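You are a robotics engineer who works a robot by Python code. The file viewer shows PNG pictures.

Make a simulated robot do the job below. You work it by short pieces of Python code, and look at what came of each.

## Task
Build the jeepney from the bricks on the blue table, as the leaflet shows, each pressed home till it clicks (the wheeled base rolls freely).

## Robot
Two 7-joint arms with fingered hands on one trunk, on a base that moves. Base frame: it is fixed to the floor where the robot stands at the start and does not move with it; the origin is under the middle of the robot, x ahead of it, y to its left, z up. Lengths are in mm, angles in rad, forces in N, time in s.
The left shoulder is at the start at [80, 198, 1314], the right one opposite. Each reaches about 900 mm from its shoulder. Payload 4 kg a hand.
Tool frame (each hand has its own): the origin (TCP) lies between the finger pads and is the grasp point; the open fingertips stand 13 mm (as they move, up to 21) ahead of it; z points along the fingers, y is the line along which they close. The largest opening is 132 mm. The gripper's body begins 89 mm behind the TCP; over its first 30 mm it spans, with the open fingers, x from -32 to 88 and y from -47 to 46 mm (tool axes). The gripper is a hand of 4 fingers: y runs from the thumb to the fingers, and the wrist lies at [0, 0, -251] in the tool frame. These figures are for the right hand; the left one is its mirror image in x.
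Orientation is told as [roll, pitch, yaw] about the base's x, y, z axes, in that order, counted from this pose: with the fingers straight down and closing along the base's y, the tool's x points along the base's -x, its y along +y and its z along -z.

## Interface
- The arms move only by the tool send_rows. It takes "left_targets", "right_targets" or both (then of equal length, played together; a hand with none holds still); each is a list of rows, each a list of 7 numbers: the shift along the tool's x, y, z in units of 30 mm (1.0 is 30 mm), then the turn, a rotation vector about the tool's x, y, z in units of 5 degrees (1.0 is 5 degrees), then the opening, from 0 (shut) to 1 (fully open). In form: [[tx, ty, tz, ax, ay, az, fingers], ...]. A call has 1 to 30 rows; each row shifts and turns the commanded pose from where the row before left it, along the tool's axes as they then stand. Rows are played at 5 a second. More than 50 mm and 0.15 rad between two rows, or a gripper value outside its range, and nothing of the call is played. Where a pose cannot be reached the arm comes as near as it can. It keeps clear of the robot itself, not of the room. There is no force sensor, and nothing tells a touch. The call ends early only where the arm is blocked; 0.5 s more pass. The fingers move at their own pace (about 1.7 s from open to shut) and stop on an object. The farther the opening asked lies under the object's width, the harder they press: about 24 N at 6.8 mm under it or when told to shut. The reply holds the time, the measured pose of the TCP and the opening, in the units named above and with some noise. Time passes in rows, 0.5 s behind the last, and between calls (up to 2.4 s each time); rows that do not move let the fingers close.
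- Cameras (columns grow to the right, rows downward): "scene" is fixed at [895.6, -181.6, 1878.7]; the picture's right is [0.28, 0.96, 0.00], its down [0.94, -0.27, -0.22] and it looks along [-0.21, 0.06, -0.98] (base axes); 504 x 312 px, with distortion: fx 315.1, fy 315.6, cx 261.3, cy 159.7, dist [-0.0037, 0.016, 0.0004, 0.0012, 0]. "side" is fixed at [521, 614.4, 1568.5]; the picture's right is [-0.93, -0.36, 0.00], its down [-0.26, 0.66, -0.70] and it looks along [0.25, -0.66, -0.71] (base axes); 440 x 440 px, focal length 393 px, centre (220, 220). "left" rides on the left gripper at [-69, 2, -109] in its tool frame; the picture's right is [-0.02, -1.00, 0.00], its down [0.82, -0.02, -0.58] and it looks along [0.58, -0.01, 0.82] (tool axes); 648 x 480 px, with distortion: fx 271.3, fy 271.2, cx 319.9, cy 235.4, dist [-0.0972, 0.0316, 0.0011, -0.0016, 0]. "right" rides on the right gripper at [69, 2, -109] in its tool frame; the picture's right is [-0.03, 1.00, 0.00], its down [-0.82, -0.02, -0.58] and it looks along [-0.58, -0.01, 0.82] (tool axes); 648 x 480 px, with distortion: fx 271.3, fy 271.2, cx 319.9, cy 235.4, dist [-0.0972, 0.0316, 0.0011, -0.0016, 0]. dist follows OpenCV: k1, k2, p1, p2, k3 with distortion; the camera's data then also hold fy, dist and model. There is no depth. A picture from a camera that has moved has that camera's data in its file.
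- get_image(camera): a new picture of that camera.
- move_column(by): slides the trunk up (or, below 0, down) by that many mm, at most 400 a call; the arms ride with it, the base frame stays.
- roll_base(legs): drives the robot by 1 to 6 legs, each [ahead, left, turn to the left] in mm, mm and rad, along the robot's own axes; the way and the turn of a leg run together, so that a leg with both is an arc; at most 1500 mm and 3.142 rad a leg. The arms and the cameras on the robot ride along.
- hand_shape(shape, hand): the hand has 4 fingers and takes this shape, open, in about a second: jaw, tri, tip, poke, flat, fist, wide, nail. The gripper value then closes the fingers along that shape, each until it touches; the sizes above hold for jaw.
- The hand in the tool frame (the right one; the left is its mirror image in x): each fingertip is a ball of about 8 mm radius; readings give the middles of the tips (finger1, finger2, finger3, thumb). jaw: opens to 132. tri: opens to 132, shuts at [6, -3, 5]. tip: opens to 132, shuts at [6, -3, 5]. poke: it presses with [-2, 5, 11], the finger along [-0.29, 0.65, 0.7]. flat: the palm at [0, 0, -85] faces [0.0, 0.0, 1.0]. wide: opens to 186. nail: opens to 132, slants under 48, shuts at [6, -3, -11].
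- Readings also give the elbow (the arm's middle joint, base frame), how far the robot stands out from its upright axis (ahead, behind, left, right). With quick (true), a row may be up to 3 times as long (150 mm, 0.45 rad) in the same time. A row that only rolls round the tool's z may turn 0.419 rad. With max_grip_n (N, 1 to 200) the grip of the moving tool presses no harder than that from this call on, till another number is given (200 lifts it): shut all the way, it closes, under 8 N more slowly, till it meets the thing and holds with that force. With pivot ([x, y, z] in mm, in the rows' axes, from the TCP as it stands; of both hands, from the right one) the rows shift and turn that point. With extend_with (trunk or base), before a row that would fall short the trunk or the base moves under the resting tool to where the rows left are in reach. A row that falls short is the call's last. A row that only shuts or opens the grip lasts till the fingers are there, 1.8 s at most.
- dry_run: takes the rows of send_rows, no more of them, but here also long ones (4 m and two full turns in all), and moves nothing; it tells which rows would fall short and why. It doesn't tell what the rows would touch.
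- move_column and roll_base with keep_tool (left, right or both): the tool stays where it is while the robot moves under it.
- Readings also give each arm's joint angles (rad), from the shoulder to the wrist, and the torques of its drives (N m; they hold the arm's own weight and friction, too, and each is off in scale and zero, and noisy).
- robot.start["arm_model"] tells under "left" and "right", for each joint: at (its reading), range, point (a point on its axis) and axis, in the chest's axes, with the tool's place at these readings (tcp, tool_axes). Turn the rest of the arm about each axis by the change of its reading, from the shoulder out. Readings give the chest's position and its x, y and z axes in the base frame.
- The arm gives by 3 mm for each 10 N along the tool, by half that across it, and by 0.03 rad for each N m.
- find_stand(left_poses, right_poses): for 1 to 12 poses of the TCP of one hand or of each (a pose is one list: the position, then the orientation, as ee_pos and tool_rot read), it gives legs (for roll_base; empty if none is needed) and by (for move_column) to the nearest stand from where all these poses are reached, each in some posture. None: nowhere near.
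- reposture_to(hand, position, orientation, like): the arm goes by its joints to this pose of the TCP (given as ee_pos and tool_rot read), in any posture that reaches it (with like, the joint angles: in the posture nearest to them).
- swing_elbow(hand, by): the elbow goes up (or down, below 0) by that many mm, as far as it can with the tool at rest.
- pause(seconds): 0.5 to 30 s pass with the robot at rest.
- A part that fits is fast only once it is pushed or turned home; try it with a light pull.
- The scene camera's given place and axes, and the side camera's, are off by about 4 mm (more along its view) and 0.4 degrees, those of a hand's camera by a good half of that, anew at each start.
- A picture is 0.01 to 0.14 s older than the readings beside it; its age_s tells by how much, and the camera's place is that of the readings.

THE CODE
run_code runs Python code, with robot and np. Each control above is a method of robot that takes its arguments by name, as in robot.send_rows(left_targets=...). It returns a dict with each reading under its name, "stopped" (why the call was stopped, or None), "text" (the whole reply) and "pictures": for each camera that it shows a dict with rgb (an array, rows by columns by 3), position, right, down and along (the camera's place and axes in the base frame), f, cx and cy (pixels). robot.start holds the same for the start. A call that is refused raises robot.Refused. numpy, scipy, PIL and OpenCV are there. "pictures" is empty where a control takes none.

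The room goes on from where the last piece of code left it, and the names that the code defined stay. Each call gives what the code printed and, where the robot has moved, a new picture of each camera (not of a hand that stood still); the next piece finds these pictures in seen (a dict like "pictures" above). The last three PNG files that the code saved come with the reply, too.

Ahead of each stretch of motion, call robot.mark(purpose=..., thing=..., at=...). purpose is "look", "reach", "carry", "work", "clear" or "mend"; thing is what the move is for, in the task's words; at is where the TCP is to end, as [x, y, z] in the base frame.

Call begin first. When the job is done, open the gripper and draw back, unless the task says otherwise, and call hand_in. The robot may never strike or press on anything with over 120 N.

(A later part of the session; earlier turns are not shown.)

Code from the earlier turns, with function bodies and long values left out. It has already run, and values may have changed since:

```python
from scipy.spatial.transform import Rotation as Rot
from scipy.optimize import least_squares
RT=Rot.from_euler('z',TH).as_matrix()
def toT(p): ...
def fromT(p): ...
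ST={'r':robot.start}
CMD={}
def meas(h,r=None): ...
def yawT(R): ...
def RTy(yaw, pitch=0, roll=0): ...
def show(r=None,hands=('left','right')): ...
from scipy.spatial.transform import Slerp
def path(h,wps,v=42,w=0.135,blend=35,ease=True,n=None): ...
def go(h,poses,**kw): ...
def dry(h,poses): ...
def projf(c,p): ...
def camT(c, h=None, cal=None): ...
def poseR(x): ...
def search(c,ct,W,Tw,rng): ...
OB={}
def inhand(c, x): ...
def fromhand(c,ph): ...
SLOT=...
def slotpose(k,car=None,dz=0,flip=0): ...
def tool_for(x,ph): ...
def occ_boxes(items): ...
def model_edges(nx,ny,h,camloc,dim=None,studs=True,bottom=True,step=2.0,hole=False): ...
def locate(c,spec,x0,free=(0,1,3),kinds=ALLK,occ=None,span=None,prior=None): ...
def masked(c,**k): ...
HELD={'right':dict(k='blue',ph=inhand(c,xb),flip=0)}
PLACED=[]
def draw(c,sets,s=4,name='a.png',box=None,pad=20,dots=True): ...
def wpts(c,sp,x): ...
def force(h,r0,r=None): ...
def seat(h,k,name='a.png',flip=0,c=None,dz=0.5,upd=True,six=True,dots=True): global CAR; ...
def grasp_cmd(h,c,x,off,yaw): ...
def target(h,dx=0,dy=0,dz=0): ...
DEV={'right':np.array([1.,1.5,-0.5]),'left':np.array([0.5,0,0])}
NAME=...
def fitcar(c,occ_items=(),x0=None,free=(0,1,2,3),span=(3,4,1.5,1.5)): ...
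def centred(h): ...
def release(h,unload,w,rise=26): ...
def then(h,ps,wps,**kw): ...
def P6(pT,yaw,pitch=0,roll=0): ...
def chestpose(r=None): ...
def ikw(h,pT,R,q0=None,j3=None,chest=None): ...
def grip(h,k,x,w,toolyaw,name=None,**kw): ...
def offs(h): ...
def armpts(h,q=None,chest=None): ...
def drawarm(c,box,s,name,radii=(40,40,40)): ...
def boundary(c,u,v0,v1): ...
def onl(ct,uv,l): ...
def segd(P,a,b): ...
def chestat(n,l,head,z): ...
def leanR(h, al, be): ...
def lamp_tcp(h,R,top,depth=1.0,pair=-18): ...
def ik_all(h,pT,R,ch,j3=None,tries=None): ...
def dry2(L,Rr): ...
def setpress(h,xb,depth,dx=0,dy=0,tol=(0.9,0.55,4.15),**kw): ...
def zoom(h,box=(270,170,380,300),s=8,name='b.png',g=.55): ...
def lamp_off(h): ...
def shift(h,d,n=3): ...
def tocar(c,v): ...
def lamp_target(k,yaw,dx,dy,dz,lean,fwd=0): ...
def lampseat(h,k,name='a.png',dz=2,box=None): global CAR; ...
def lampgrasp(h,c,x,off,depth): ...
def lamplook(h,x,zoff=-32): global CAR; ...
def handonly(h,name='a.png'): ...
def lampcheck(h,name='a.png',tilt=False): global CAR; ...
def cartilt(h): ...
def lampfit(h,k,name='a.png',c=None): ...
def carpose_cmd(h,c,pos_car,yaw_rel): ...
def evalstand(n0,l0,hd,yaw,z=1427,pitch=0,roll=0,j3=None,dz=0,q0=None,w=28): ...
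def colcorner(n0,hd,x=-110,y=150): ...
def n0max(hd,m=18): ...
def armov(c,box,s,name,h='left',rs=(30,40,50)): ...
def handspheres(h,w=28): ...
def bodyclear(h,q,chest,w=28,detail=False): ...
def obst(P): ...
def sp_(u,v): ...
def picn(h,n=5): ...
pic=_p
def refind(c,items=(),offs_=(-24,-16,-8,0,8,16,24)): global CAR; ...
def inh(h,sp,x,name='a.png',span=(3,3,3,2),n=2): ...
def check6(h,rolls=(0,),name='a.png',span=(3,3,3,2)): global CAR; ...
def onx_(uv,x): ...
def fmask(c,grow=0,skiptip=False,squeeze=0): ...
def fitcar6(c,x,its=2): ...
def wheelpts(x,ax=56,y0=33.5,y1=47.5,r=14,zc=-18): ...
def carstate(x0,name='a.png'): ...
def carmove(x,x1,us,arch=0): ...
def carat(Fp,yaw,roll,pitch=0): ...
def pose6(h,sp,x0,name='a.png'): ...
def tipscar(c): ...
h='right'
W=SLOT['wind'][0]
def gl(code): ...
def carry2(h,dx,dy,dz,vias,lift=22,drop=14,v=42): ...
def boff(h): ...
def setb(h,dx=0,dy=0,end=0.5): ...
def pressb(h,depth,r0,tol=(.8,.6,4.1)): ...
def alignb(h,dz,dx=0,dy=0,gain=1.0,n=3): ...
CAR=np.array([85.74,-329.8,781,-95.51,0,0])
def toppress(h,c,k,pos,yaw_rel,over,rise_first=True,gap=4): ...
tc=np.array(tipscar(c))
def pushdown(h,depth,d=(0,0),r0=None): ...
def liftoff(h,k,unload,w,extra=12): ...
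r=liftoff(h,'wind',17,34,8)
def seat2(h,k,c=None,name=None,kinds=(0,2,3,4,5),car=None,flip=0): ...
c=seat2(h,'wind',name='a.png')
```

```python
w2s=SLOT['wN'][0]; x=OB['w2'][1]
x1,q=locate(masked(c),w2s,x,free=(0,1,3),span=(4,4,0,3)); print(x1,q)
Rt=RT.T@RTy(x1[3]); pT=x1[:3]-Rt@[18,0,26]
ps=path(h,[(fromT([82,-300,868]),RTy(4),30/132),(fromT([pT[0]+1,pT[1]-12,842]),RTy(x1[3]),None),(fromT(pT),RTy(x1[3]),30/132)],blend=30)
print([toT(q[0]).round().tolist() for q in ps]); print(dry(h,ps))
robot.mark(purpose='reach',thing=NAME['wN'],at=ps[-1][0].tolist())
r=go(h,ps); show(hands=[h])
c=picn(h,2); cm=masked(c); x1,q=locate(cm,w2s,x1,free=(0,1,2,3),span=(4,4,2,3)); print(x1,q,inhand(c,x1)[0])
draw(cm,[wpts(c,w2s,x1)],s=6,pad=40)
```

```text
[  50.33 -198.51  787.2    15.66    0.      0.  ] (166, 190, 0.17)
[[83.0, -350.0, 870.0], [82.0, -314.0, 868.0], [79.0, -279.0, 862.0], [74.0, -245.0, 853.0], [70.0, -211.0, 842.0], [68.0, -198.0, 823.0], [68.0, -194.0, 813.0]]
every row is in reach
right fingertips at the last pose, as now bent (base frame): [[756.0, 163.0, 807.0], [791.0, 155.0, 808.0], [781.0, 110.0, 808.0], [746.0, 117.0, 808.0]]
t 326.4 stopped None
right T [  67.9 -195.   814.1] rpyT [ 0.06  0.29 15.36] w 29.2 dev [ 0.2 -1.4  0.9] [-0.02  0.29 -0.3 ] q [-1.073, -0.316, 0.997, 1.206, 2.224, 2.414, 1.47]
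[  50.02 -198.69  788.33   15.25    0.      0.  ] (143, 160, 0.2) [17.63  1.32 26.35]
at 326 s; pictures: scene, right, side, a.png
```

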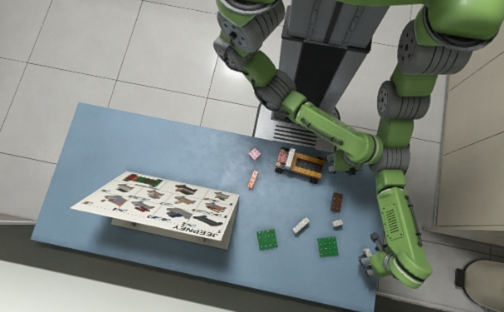

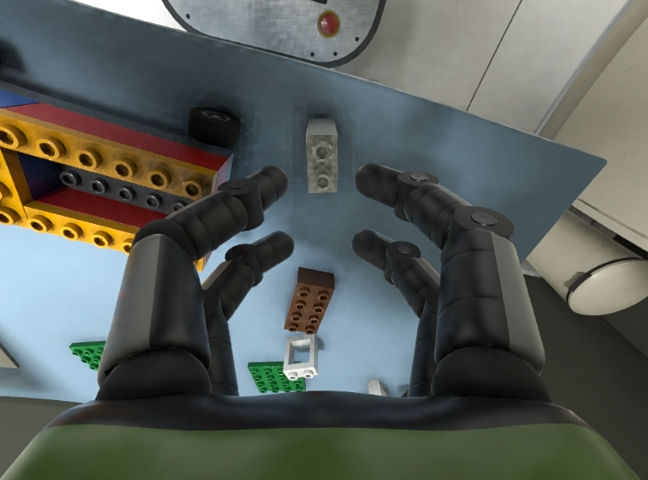

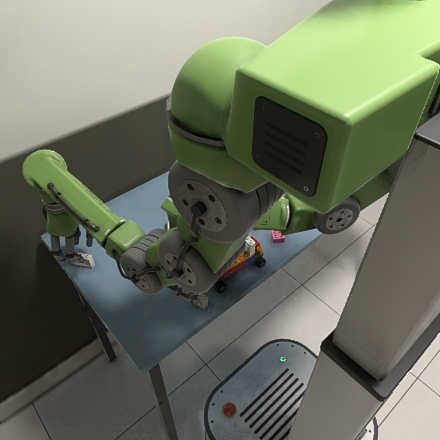

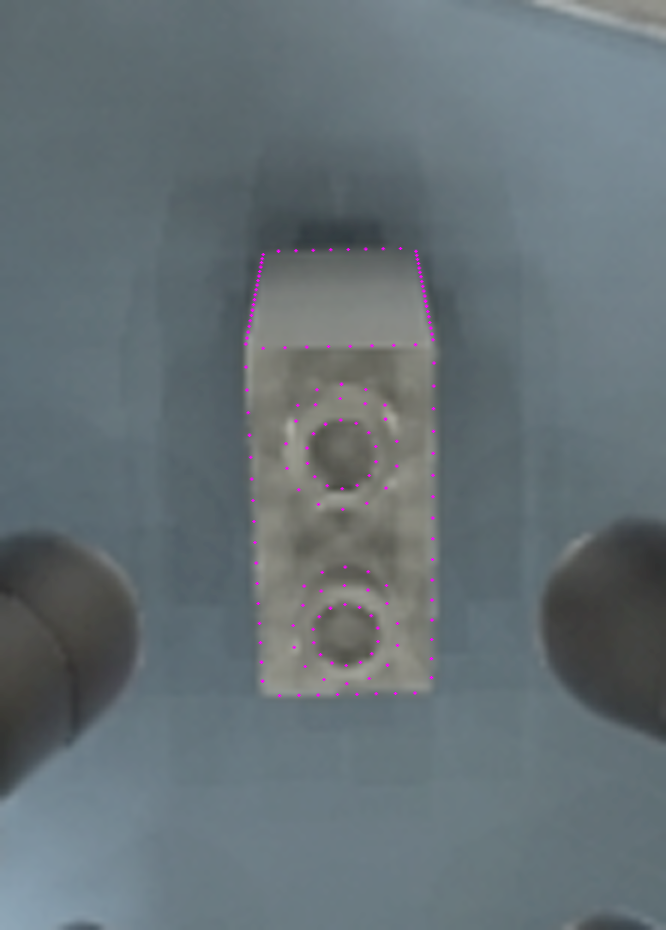

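```python
p,R=grasp_cmd(h,c,x1,(18,1.0,3.2),x1[3])
robot.mark(purpose='reach',thing=NAME['wN'],at=p.tolist())
r=go(h,path(h,[(p,R,25/132)],n=4))
c=pic(h); x1,q=locate(masked(c),w2s,x1,free=(0,1,2,3),span=(2,2,2,2)); print(x1,q,inhand(c,x1)[0])
ph=inhand(c,x1)[0]
if abs(ph[0]-18)<1.8 and abs(ph[1]-1)<1.5 and abs(ph[2]-3)<1.2: xb=grip(h,'wN',x1,8,85,name='a.png')
```

```text
[  50.37 -197.81  787.41   15.49    0.      0.  ] (140, 160, 0.18) [17.17  1.48  3.25]
w 12.9 [[17.8, 12.3, 4.8], [-17.9, 5.4, 0.1], [-17.8, -6.5, 0.4], [18.2, -12.2, 4.3]]
[  51.19 -199.32  788.2    14.36    0.      0.  ] (127, 160, 0.26) [  51.11 -199.37  788.36   15.11    0.94   -0.03] (132, 160, 0.2) in hand [16.79  0.2   2.73]
flip (np.float64(1.227754289803272), 180)
at 329 s; pictures: scene, right, side, a.png
```

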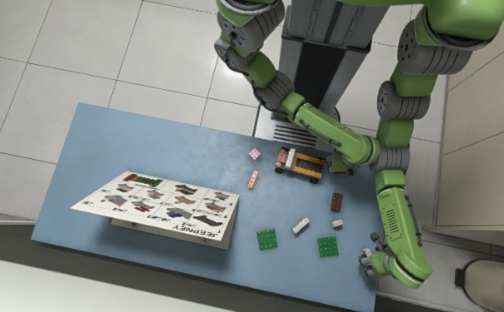

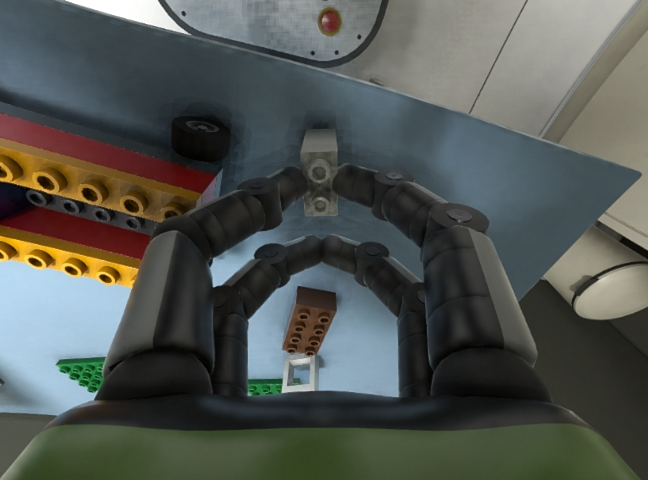

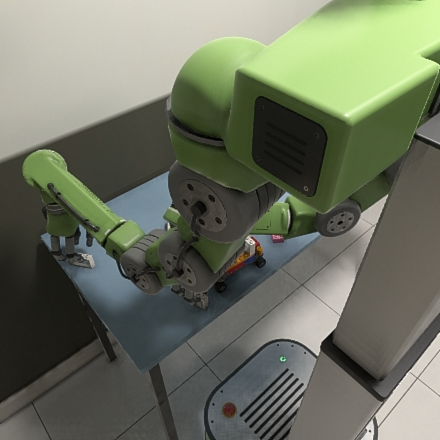

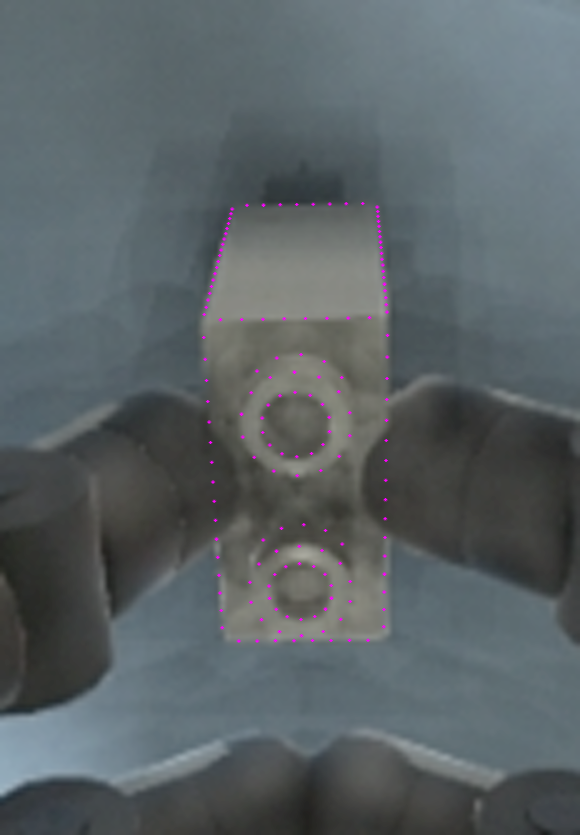

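```python
ps=carry2(h,0,0,8,[[68,-212,860]],lift=48,drop=9)
print([toT(q[0]).round().tolist()+[round(yawT(q[1])[2])] for q in ps])
r=go(h,ps); show(hands=[h])
c=pic(h); refind(c,[(w2s,fromhand(c,HELD[h]['ph']))],offs_=(-8,0,8)); xb=check6(h)
```

```text
[[68.0, -193.0, 811.0, 15], [68.0, -196.0, 840.0, 18], [68.0, -204.0, 851.0, 25], [68.0, -213.0, 859.0, 32], [67.0, -225.0, 861.0, 39], [67.0, -238.0, 861.0, 46], [66.0, -251.0, 862.0, 53], [65.0, -264.0, 863.0, 60], [65.0, -277.0, 863.0, 67], [64.0, -289.0, 864.0, 74], [63.0, -302.0, 865.0, 81], [63.0, -311.0, 865.0, 86], [63.0, -312.0, 856.0, 86]]
Traceback (most recent call last):
  File "code227", line 3, in <module>
    r=go(h,ps); show(hands=[h])
  File "code6", line 43, in go
    def go(h,poses,**kw): return play(L=poses,**kw) if h=='left' else play(Rr=poses,**kw)
                                                                      ~~~~^^^^^^^^^^^^^^^
  File "code19", line 11, in play
    if 'fall short' in d: raise RuntimeError(d)
                          ^^^^^^^^^^^^^^^^^^^^^
RuntimeError: right hand would fall short: row 2 (row 2: the arm would meet the other arm; short by 27.0 mm and 0.035 rad; another posture of the arm reaches the last pose; with extend_with the robot looks for a place from which the rows are in reach)
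right fingertips at the last pose, as now bent (base frame): [[688.0, 24.0, 853.0], [713.0, 51.0, 857.0], [723.0, 45.0, 857.0], [709.0, 11.0, 854.0]]
at 329 s; pictures: scene, side
```

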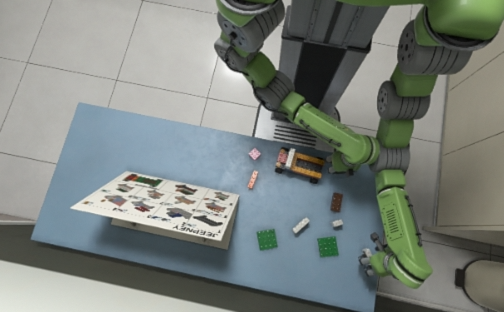

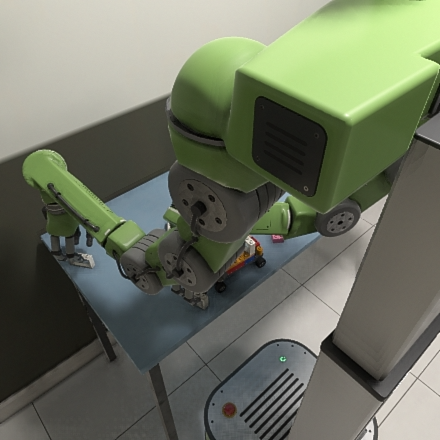

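```python
def carry3(h,dx,dy,dz,pts,drop=10,v=42,turn=(0,1),blend=20):
    """pass the points (T frame), turning between the given shares of the way, and come down to the hover"""
    p,R=tool_for(target(h,dx,dy,dz),HELD[h]['ph']); p=p-RT@DEV[h]; a,Ra,_=CMD[h]
    P_=[fromT(v_) for v_ in pts]+[p+[0,0,drop]]
    d=np.r_[0,np.cumsum([np.linalg.norm(P_[i+1]-P_[i]) for i in range(len(P_)-1)])]; d=np.clip((d/d[-1]-turn[0])/(turn[1]-turn[0]),0,1); sl=Slerp([0,1],Rot.from_matrix([Ra,R]))
    return path(h,[(q,sl(s).as_matrix(),None) for q,s in zip(P_,d)]+[(p,R,None)],blend=blend,v=v)
for pts in ([[68,-200,812],[68,-214,846],[67,-228,860]],[[67,-204,808],[66,-217,844],[66,-230,859]],[[64,-206,806],[60,-219,844],[60,-232,859]]):
    ps=carry3(h,0,0,8,pts,drop=9,v=36); t=dry(h,ps); print(pts,t[:200])
    if 'every' in t: break
print([toT(q[0]).round().tolist()+[round(yawT(q[1])[2])] for q in ps])
def partclear(ps,h):
    H=HELD[h]; sp=SLOT[H['k']][0]; out=[]
    for p,R,g in ps:
        Rt=RT.T@R; o=toT(p)+Rt@H['ph'][0]; Rp=Rt@H['ph'][1]
        cs=np.array([[sx*sp[0]*8,sy*sp[1]*8,-sp[2]] for sx in(-1,1) for sy in(-1,1)])@Rp.T+o
        cc=(cs-CAR[:3])@poseR(CAR); out.append((round(cc[:,0].min()),round(cc[:,0].max()),round(cc[:,1].min()),round(cc[:,1].max()),round(cc[:,2].min(),1)))
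    return out
print(partclear(ps,h))
```

```text
[[68, -200, 812], [68, -214, 846], [67, -228, 860]] every row is in reach
right fingertips at the last pose, as now bent (base frame): [[688.0, 24.0, 853.0], [713.0, 51.0, 857.0], [722.0, 45.0, 857.0], [709.0, 11.0, 854.0]]
[[68.0, -199.0, 807.0, 15], [68.0, -205.0, 824.0, 22], [68.0, -210.0, 837.0, 29], [68.0, -218.0, 850.0, 37], [67.0, -229.0, 859.0, 44], [66.0, -243.0, 861.0, 51], [65.0, -257.0, 862.0, 59], [65.0, -272.0, 863.0, 66], [64.0, -287.0, 864.0, 73], [63.0, -301.0, 865.0, 81], [63.0, -311.0, 865.0, 86], [63.0, -312.0, 856.0, 86]]
[(-137, -112, -62, -26, np.float64(-15.2)), (-131, -103, -61, -25, np.float64(1.3)), (-125, -94, -59, -23, np.float64(14.8)), (-117, -84, -57, -22, np.float64(27.1)), (-105, -70, -55, -21, np.float64(36.1)), (-90, -55, -52, -20, np.float64(38.3)), (-74, -39, -48, -19, np.float64(39.2)), (-59, -23, -44, -18, np.float64(40.1)), (-43, -8, -40, -17, np.float64(41.0)), (-28, 6, -35, -16, np.float64(41.9)), (-17, 15, -32, -16, np.float64(42.0)), (-16, 16, -32, -16, np.float64(33.6))]
at 329 s; pictures: scene, side
```

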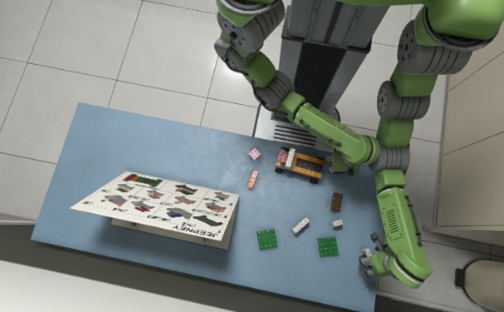

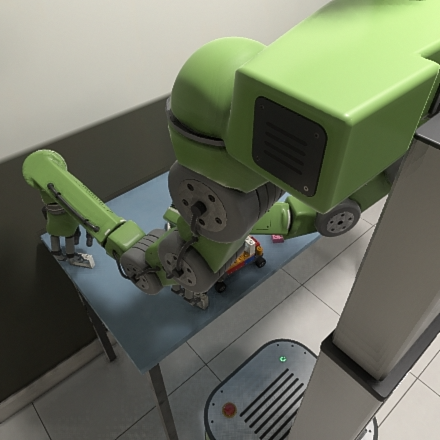

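```python
for pts in ([[68,-200,814],[68,-213,851],[67,-228,866]],[[68,-201,813],[68,-214,850],[67,-229,865]],[[68,-200,812],[68,-214,848],[67,-228,864]]):
    ps=carry3(h,0,0,8,pts,drop=9,v=36); t=dry(h,ps); print(pts,t[:100])
    if 'every' in t: break
print(partclear(ps,h))
if 'every' in t:
    robot.mark(purpose='carry',thing=NAME['wN'],at=ps[-1][0].tolist())
    r=go(h,ps+[ps[-1]]); show(hands=[h])
    c=pic(h); refind(c,[(w2s,fromhand(c,HELD[h]['ph']))],offs_=(-8,0,8)); xb=check6(h)
```

```text
[[68, -200, 814], [68, -213, 851], [67, -228, 866]] every row is in reach
right fingertips at the last pose, as now bent (base frame): [[688.0, 24.0, 85
[(-138, -112, -62, -26, np.float64(-14.8)), (-132, -103, -61, -25, np.float64(3.2)), (-126, -95, -59, -24, np.float64(17.4)), (-119, -86, -57, -22, np.float64(30.7)), (-107, -73, -55, -21, np.float64(40.7)), (-92, -57, -52, -20, np.float64(43.2)), (-76, -40, -48, -19, np.float64(43.1)), (-60, -25, -44, -18, np.float64(43.0)), (-44, -9, -40, -17, np.float64(42.8)), (-28, 5, -35, -16, np.float64(42.7)), (-17, 15, -32, -16, np.float64(42.0)), (-16, 16, -32, -16, np.float64(33.6))]
t 332.0 stopped None
right T [  62.9 -314.7  857.3] rpyT [ 0.11 -0.23 85.89] w 10.5 dev [ 0.2 -2.6  1. ] [-0.03  0.18 -0.34] q [-0.892, -0.916, 1.415, 1.41, 2.197, 2.45, 0.03]
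refind [(1.18, 0), (0.48, -8), (0.43, 8)] [  83.1  -329.76  779.56  -95.07]
part [  59.78 -331.1   853.06   86.23    0.83   -0.07] (140, 160, 0.2) in hand [17.25  0.38  2.82] | car [  83.09 -329.76  779.57  -95.07] (899, 1550, 0.25)
BOTTOM OFF x 3.61 y 0.39 up 9.49 yaw 1.30 roll 0.8 pitch -0.1
at 332 s; pictures: scene, right, side, a.png
```

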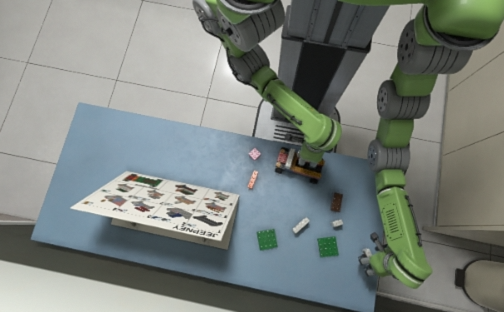

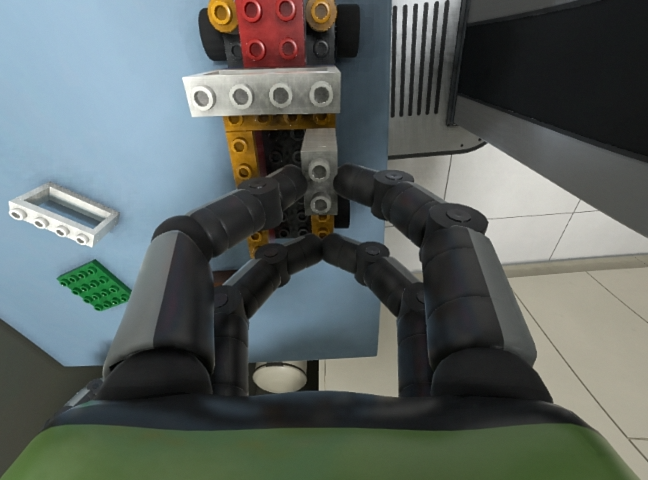

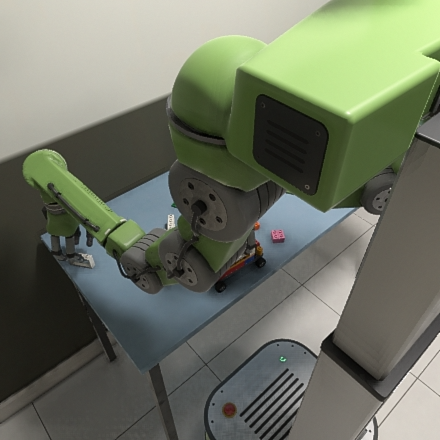

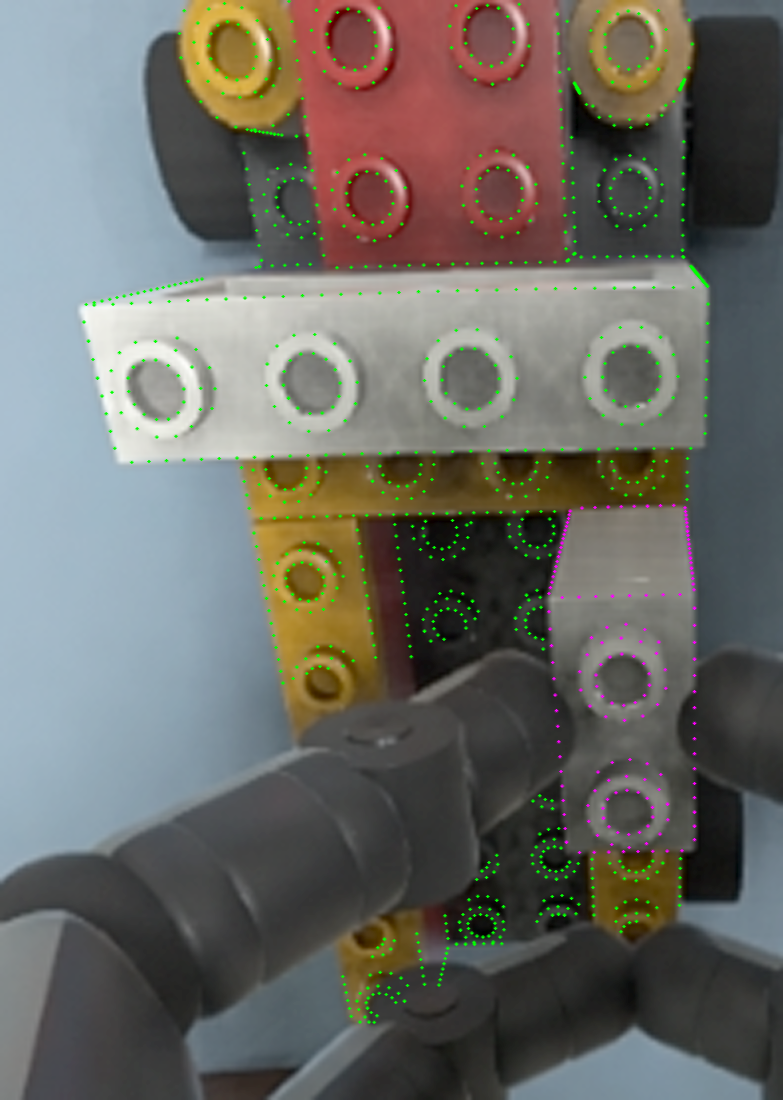

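```python
r=alignb(h,5.6,dx=1.6,n=3); xb=check6(h); show(hands=[h])
```

```text
part [  59.47 -327.49  852.05   85.14   -0.31    0.13] (138, 160, 0.2) in hand [17.37  0.5   2.52] | car [  83.74 -329.28  781.57  -95.05] (882, 1560, 0.24)
BOTTOM OFF x 0.69 y -0.30 up 6.41 yaw 0.19 roll -0.3 pitch 0.1
t 333.7 stopped None
right T [  62.8 -310.9  853.4] rpyT [-0.74  0.06 84.8 ] w 10.6 dev [ 0.5 -0.9  1.1] [-0.04  0.19 -0.14] q [-0.915, -0.899, 1.395, 1.41, 2.189, 2.44, 0.073]
at 334 s; pictures: scene, right, side, a.png
```

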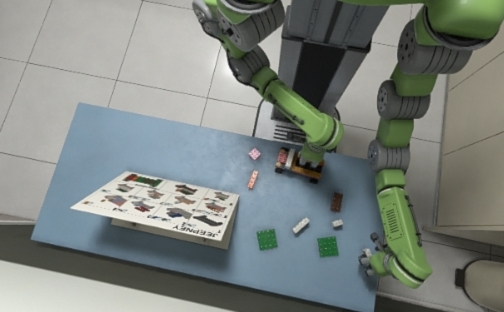

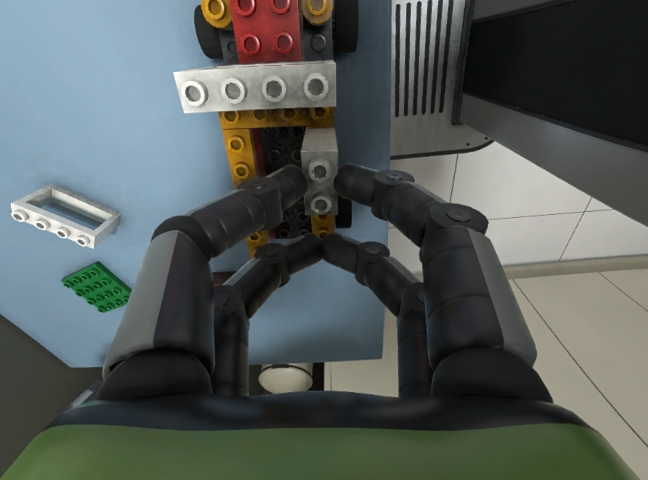

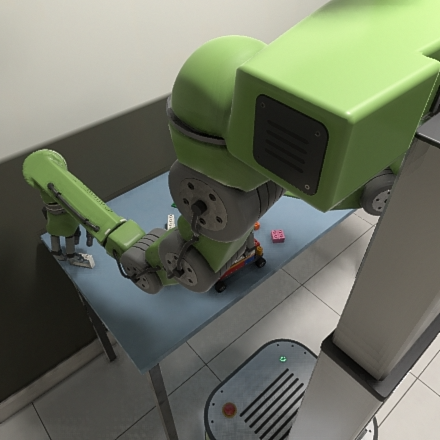

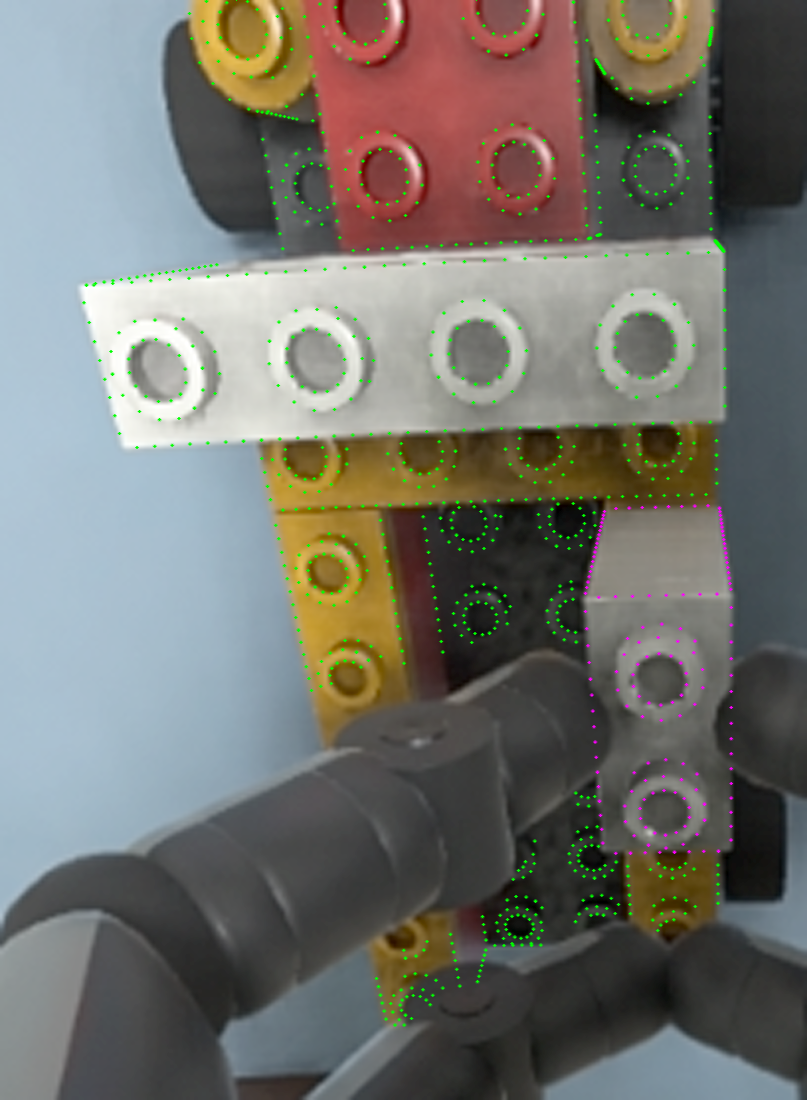

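```python
robot.mark(purpose='work',thing=NAME['wN'],at=(CMD[h][0]-[0,0,6.4]).tolist())
r0=ST['r']; r=shift(h,[-0.3,0.25,-5.0]); print('F',force(h,r0)); xb=check6(h)
```

```text
F 3.4
part [  59.01 -327.29  849.67   85.24   -0.61    0.05] (137, 160, 0.22) in hand [17.27  0.51  1.9 ] | car [  83.44 -329.06  781.58  -94.94] (864, 1567, 0.24)
BOTTOM OFF x 0.67 y -0.06 up 4.10 yaw 0.18 roll -0.6 pitch 0.1
at 334 s; pictures: scene, right, side, a.png
```

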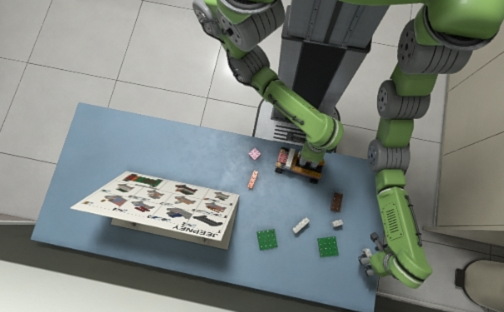

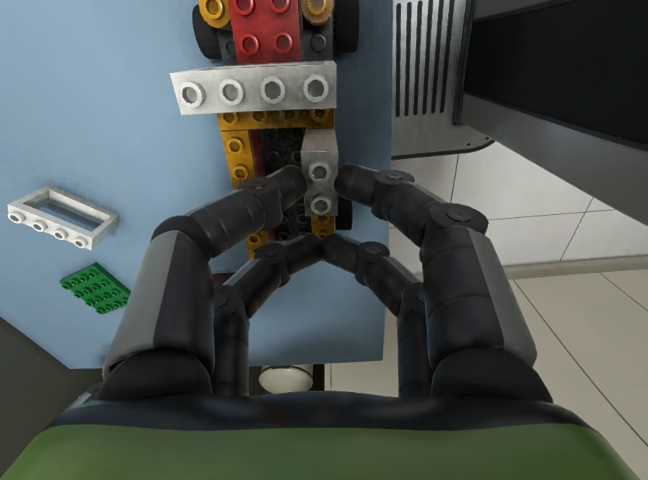

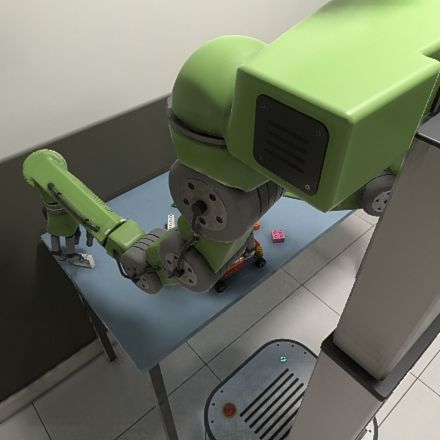

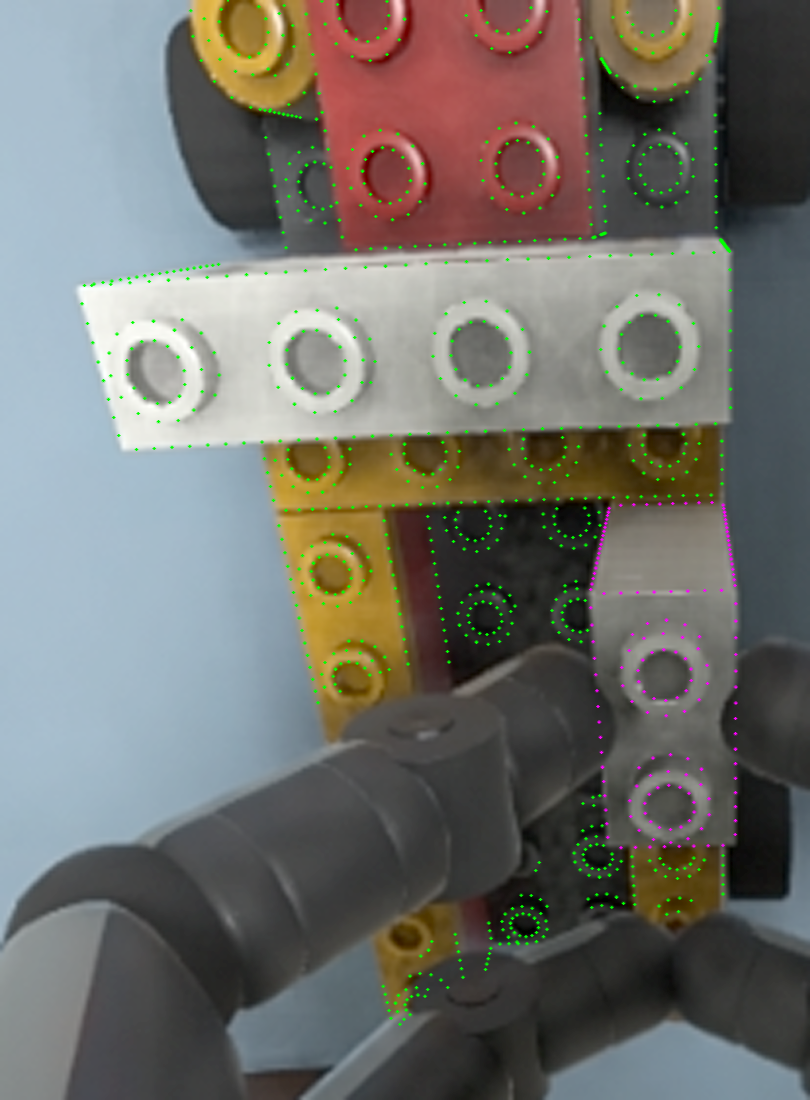

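```python
p,R,g=CMD[h]
r=go(h,[(p-[0,0,d],R,g) for d in (3.5,7,7,3.5)]); print('F',force(h,r0),r[h+'_fingertips']); xb=check6(h,span=(3,3,5,2)); centred(h)
```

```text
F 4.5 [[17.6, 13.0, 5.3], [-17.5, 5.5, 2.1], [-18.4, -6.8, 1.9], [18.3, -13.0, 3.9]]
part [  59.6  -327.04  846.04   85.22    0.09    0.  ] (135, 160, 0.18) in hand [17.31  0.96  1.32] | car [  83.49 -328.62  780.95  -94.93] (854, 1561, 0.24)
BOTTOM OFF x 0.77 y -0.07 up 1.06 yaw 0.14 roll 0.1 pitch 0.0
up if centred -0.59
at 336 s; pictures: scene, right, side, a.png
```

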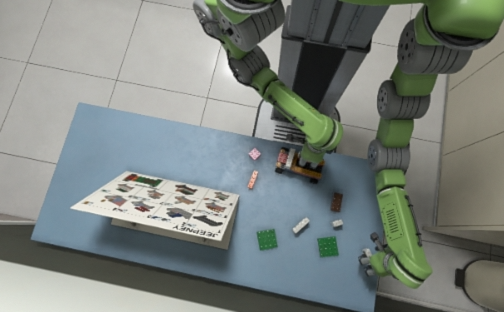

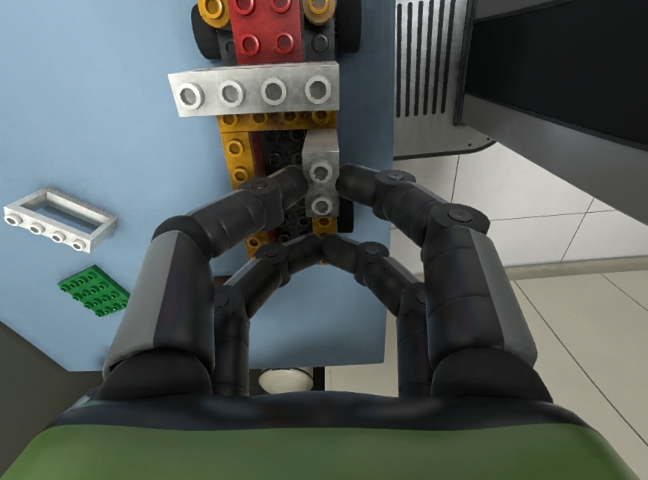

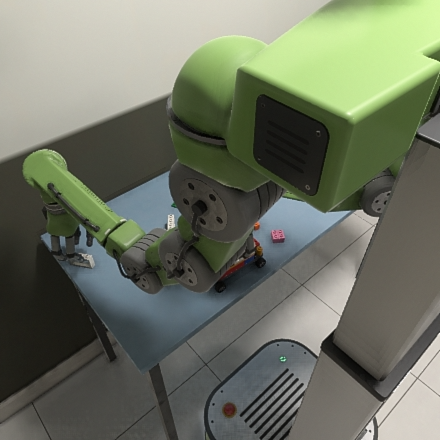

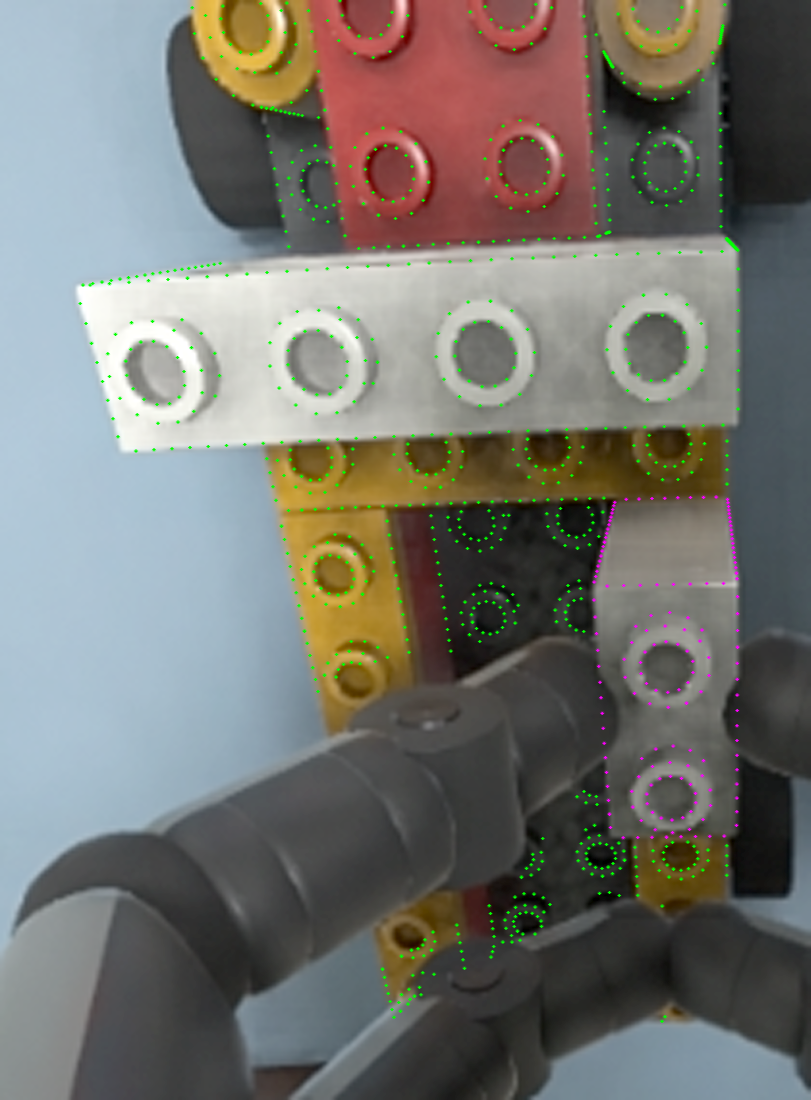

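```python
p,R,g=CMD[h]; robot.mark(purpose='clear',thing=NAME['wN'],at=(p+[0,0,2]).tolist())
r=go(h,[(p+[0,0,2],R,g),(p+[0,0,2],R,32/132)]); print(r[h+'_gripper_width'],r[h+'_fingertips'])
PLACED.append('wN'); c=picn(h,5); refind(c,offs_=(-12,-6,0,6,12)); seat2(h,'wN',c,name='a.png'); seat2(h,'wind',c); print(tipscar(c))
```

```text
31.6 [[18.6, 24.4, 6.3], [-17.6, 23.3, 5.0], [-17.1, -23.6, 5.2], [18.0, -23.0, 4.8]]
refind [(1.37, 0), (0.85, 6), (0.74, 12), (0.67, -12)] [  83.45 -329.    780.86  -94.92]
wN up -0.38 (res 0.32) | up 1.04 roll -0.01 pitch 0.99 (146/152 res 0.27) car [  83.43 -329.    780.91  -94.94] (999, 1553, 0.23)
wind up 0.31 (res 0.25) | up 0.16 roll -0.15 pitch -0.00 (227/240 res 0.21) car [  83.47 -328.98  780.82  -94.92] (939, 1481, 0.25)
[[1.9, -47.4, 59.9], [-34.3, -46.2, 61.3], [-33.7, 0.7, 61.8], [1.4, -0.0, 62.1]]
at 337 s; pictures: scene, right, side, a.png
```

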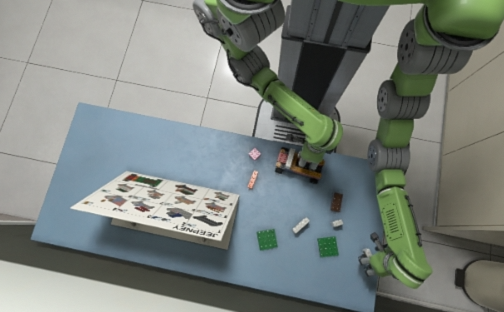

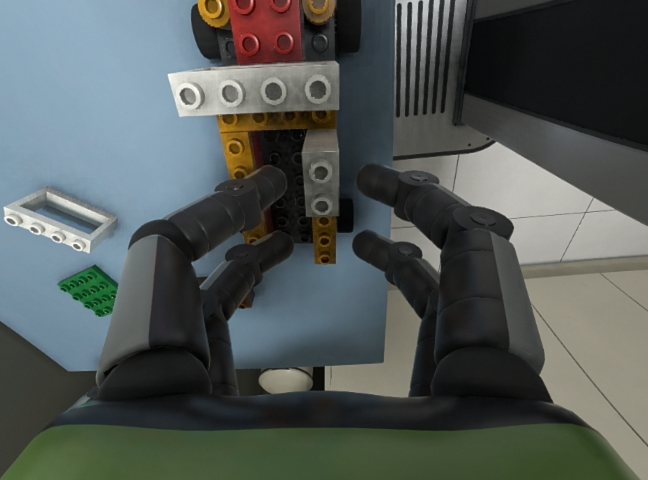

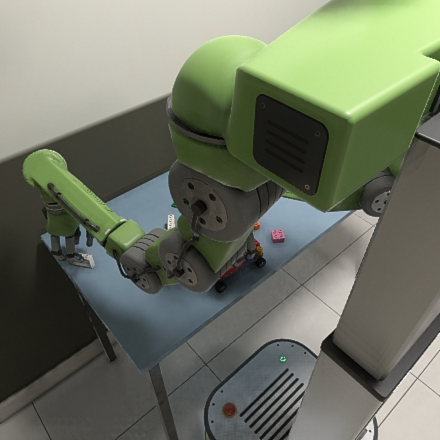

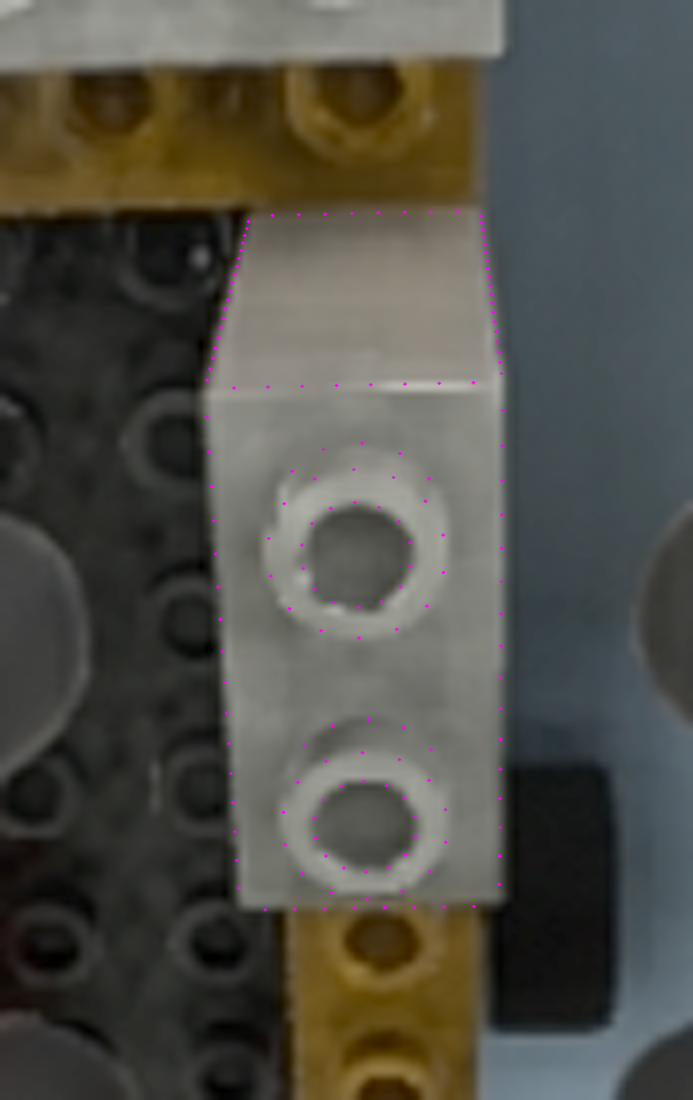

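```python
r=toppress(h,c,'wN',(-18,-24),180,0)
c=picn(h,2); refind(c,offs_=(-6,0,6)); tc=np.array(tipscar(c)); print(tc); m=tc[[0,3]].mean(0); print(m)
if abs(m[0])<3 and abs(m[1]+24)<2.5:
    r=pushdown(h,m[2]-77+11.5,(-m[0]*.8,(-24-m[1])*.8))
    c=picn(h,2); refind(c,offs_=(-6,0,6)); print(tipscar(c))
    r=liftoff(h,'wN',13,34,8)
    c=picn(h,5); refind(c,offs_=(-12,-6,0,6,12)); seat2(h,'wN',c,name='a.png'); seat2(h,'wind',c)
```

```text
refind [(1.11, 0), (0.58, 6), (0.57, -6)] [  84.31 -329.31  780.78  -95.11]
[[  0.9 -30.7  78.2]
 [-35.6 -31.4  78.4]
 [-35.1 -18.5  79.5]
 [  1.4 -17.9  78.9]]
[  1.15 -24.3   78.55]
F 15.5 [[17.7, 6.2, 5.3], [-18.1, 4.7, 3.7], [-18.0, -4.1, 5.0], [18.5, -3.0, 5.2]] dev z 9.8
refind [(1.07, -6), (1.07, 0), (0.38, 6)] [  85.06 -325.66  780.77  -94.92]
[[1.0, -30.3, 73.6], [-34.7, -28.7, 75.5], [-34.6, -19.9, 74.3], [1.9, -21.1, 73.8]]
refind [(1.45, 0), (1.45, 6), (0.82, -12), (0.6, 12)] [  83.35 -328.07  780.45  -94.95]
wN up -0.46 (res 0.28) | up 1.35 roll -0.05 pitch 0.99 (136/147 res 0.22) car [  83.32 -328.1   780.55  -94.96] (1174, 1650, 0.24)
wind up 0.26 (res 0.23) | up 0.41 roll -0.08 pitch -0.13 (212/235 res 0.22) car [  83.36 -328.06  780.39  -94.94] (1096, 1561, 0.24)
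at 343 s; pictures: scene, right, side, a.png
```

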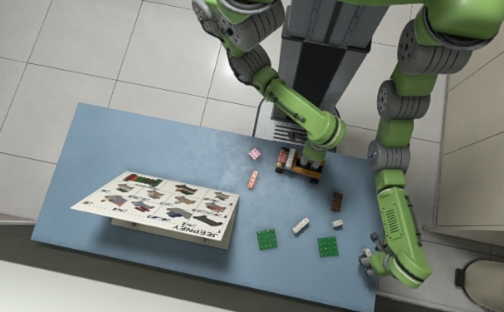

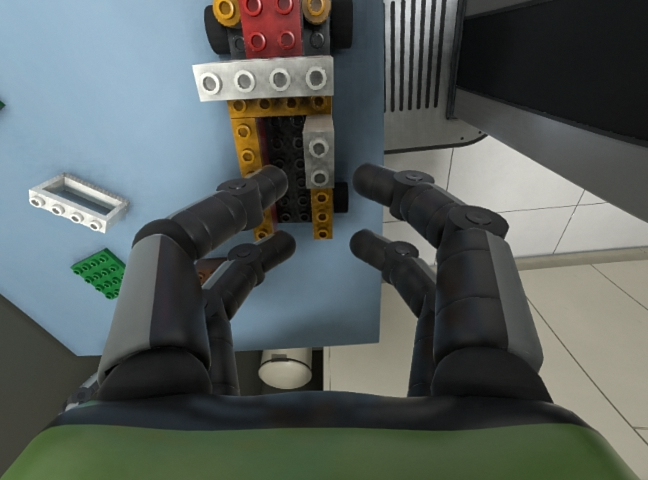

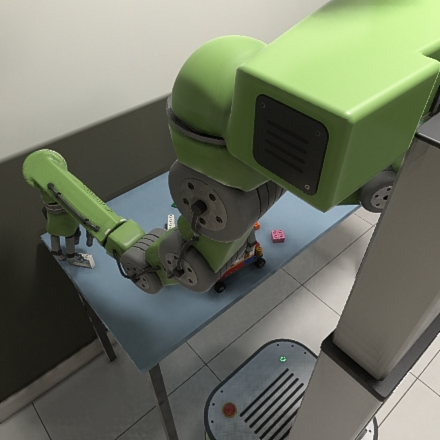

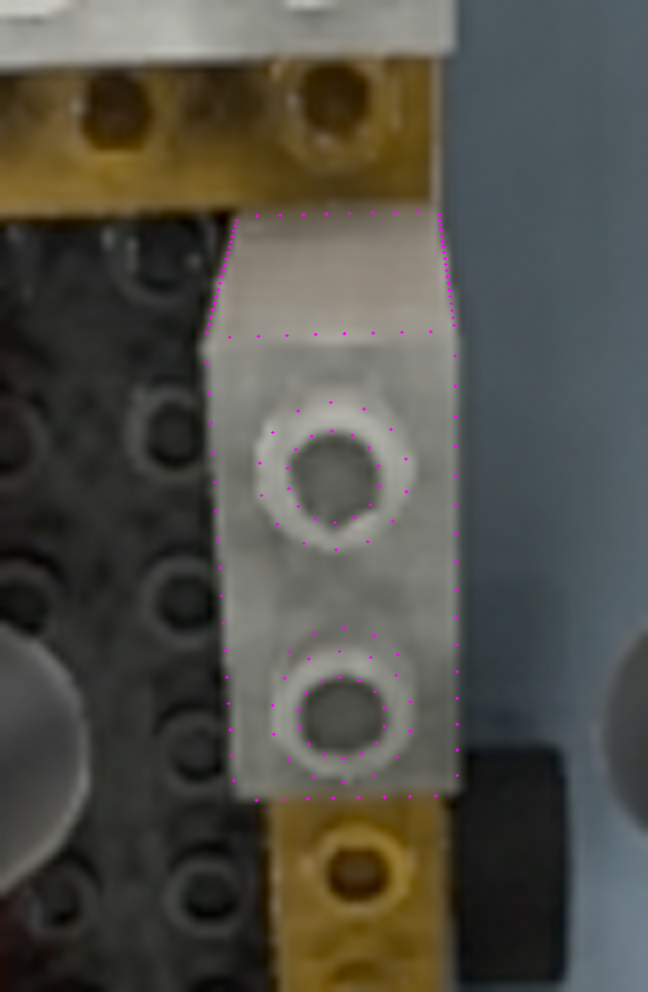

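```python
cl=picn('left',3); x3,q=locate(masked(cl),W,OB['W3'][1],free=(0,1,2,3),span=(4,4,2,3)); print(x3,q,inhand(cl,x3)[0],yawT(RT@cl['Rt']))
draw(masked(cl),[wpts(cl,W,x3)],s=6,pad=40)
print(toT(CMD['right'][0]))
Rr=path('right',[(fromT([95,-370,885]),RTy(88),None),(fromT([150,-470,885]),RTy(95),None),(fromT([140,-550,880]),RTy(100),60/132)],blend=40)
pl,Rl=grasp_cmd('left',cl,x3,(0,1.0,3.2),x3[3]+180)
L=path('left',[(pl,Rl,26/132)],n=4)
print(dry2(L,Rr))
L2=then('left',L,[(pl+[0,0,70],None,None),(fromT([170,-200,870]),RTy(130),None),(fromT([67,-275,865]),RTy(85),None)],v=45,w=.145)
print(len(L2),dry2(L2,Rr))
for tgt,yw in (([291,-288,790],141.8),([112,-316,860],85),([85,-347,885],85)):
    L3=path('left',[(fromT([300,-100,850]),RTy(170),None),(fromT(tgt),RTy(yw),None)],v=45,w=.145); L3=[tuple(CMD['left'])]*4+L3; print(tgt,dry2(L3,Rr)[:200])
```

```text
[350.24 -41.83 786.82  36.15   0.     0.  ] (233, 256, 0.18) [ 5.43  1.25 29.22] [  -0.03   -0.12 -141.52]
[  62.   -307.27  871.91]
every row is in reach
23 every row is in reach
[291, -288, 790] every row is in reach
[112, -316, 860] every row is in reach
[85, -347, 885] every row is in reach
at 343 s; pictures: scene, side, a.png
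```

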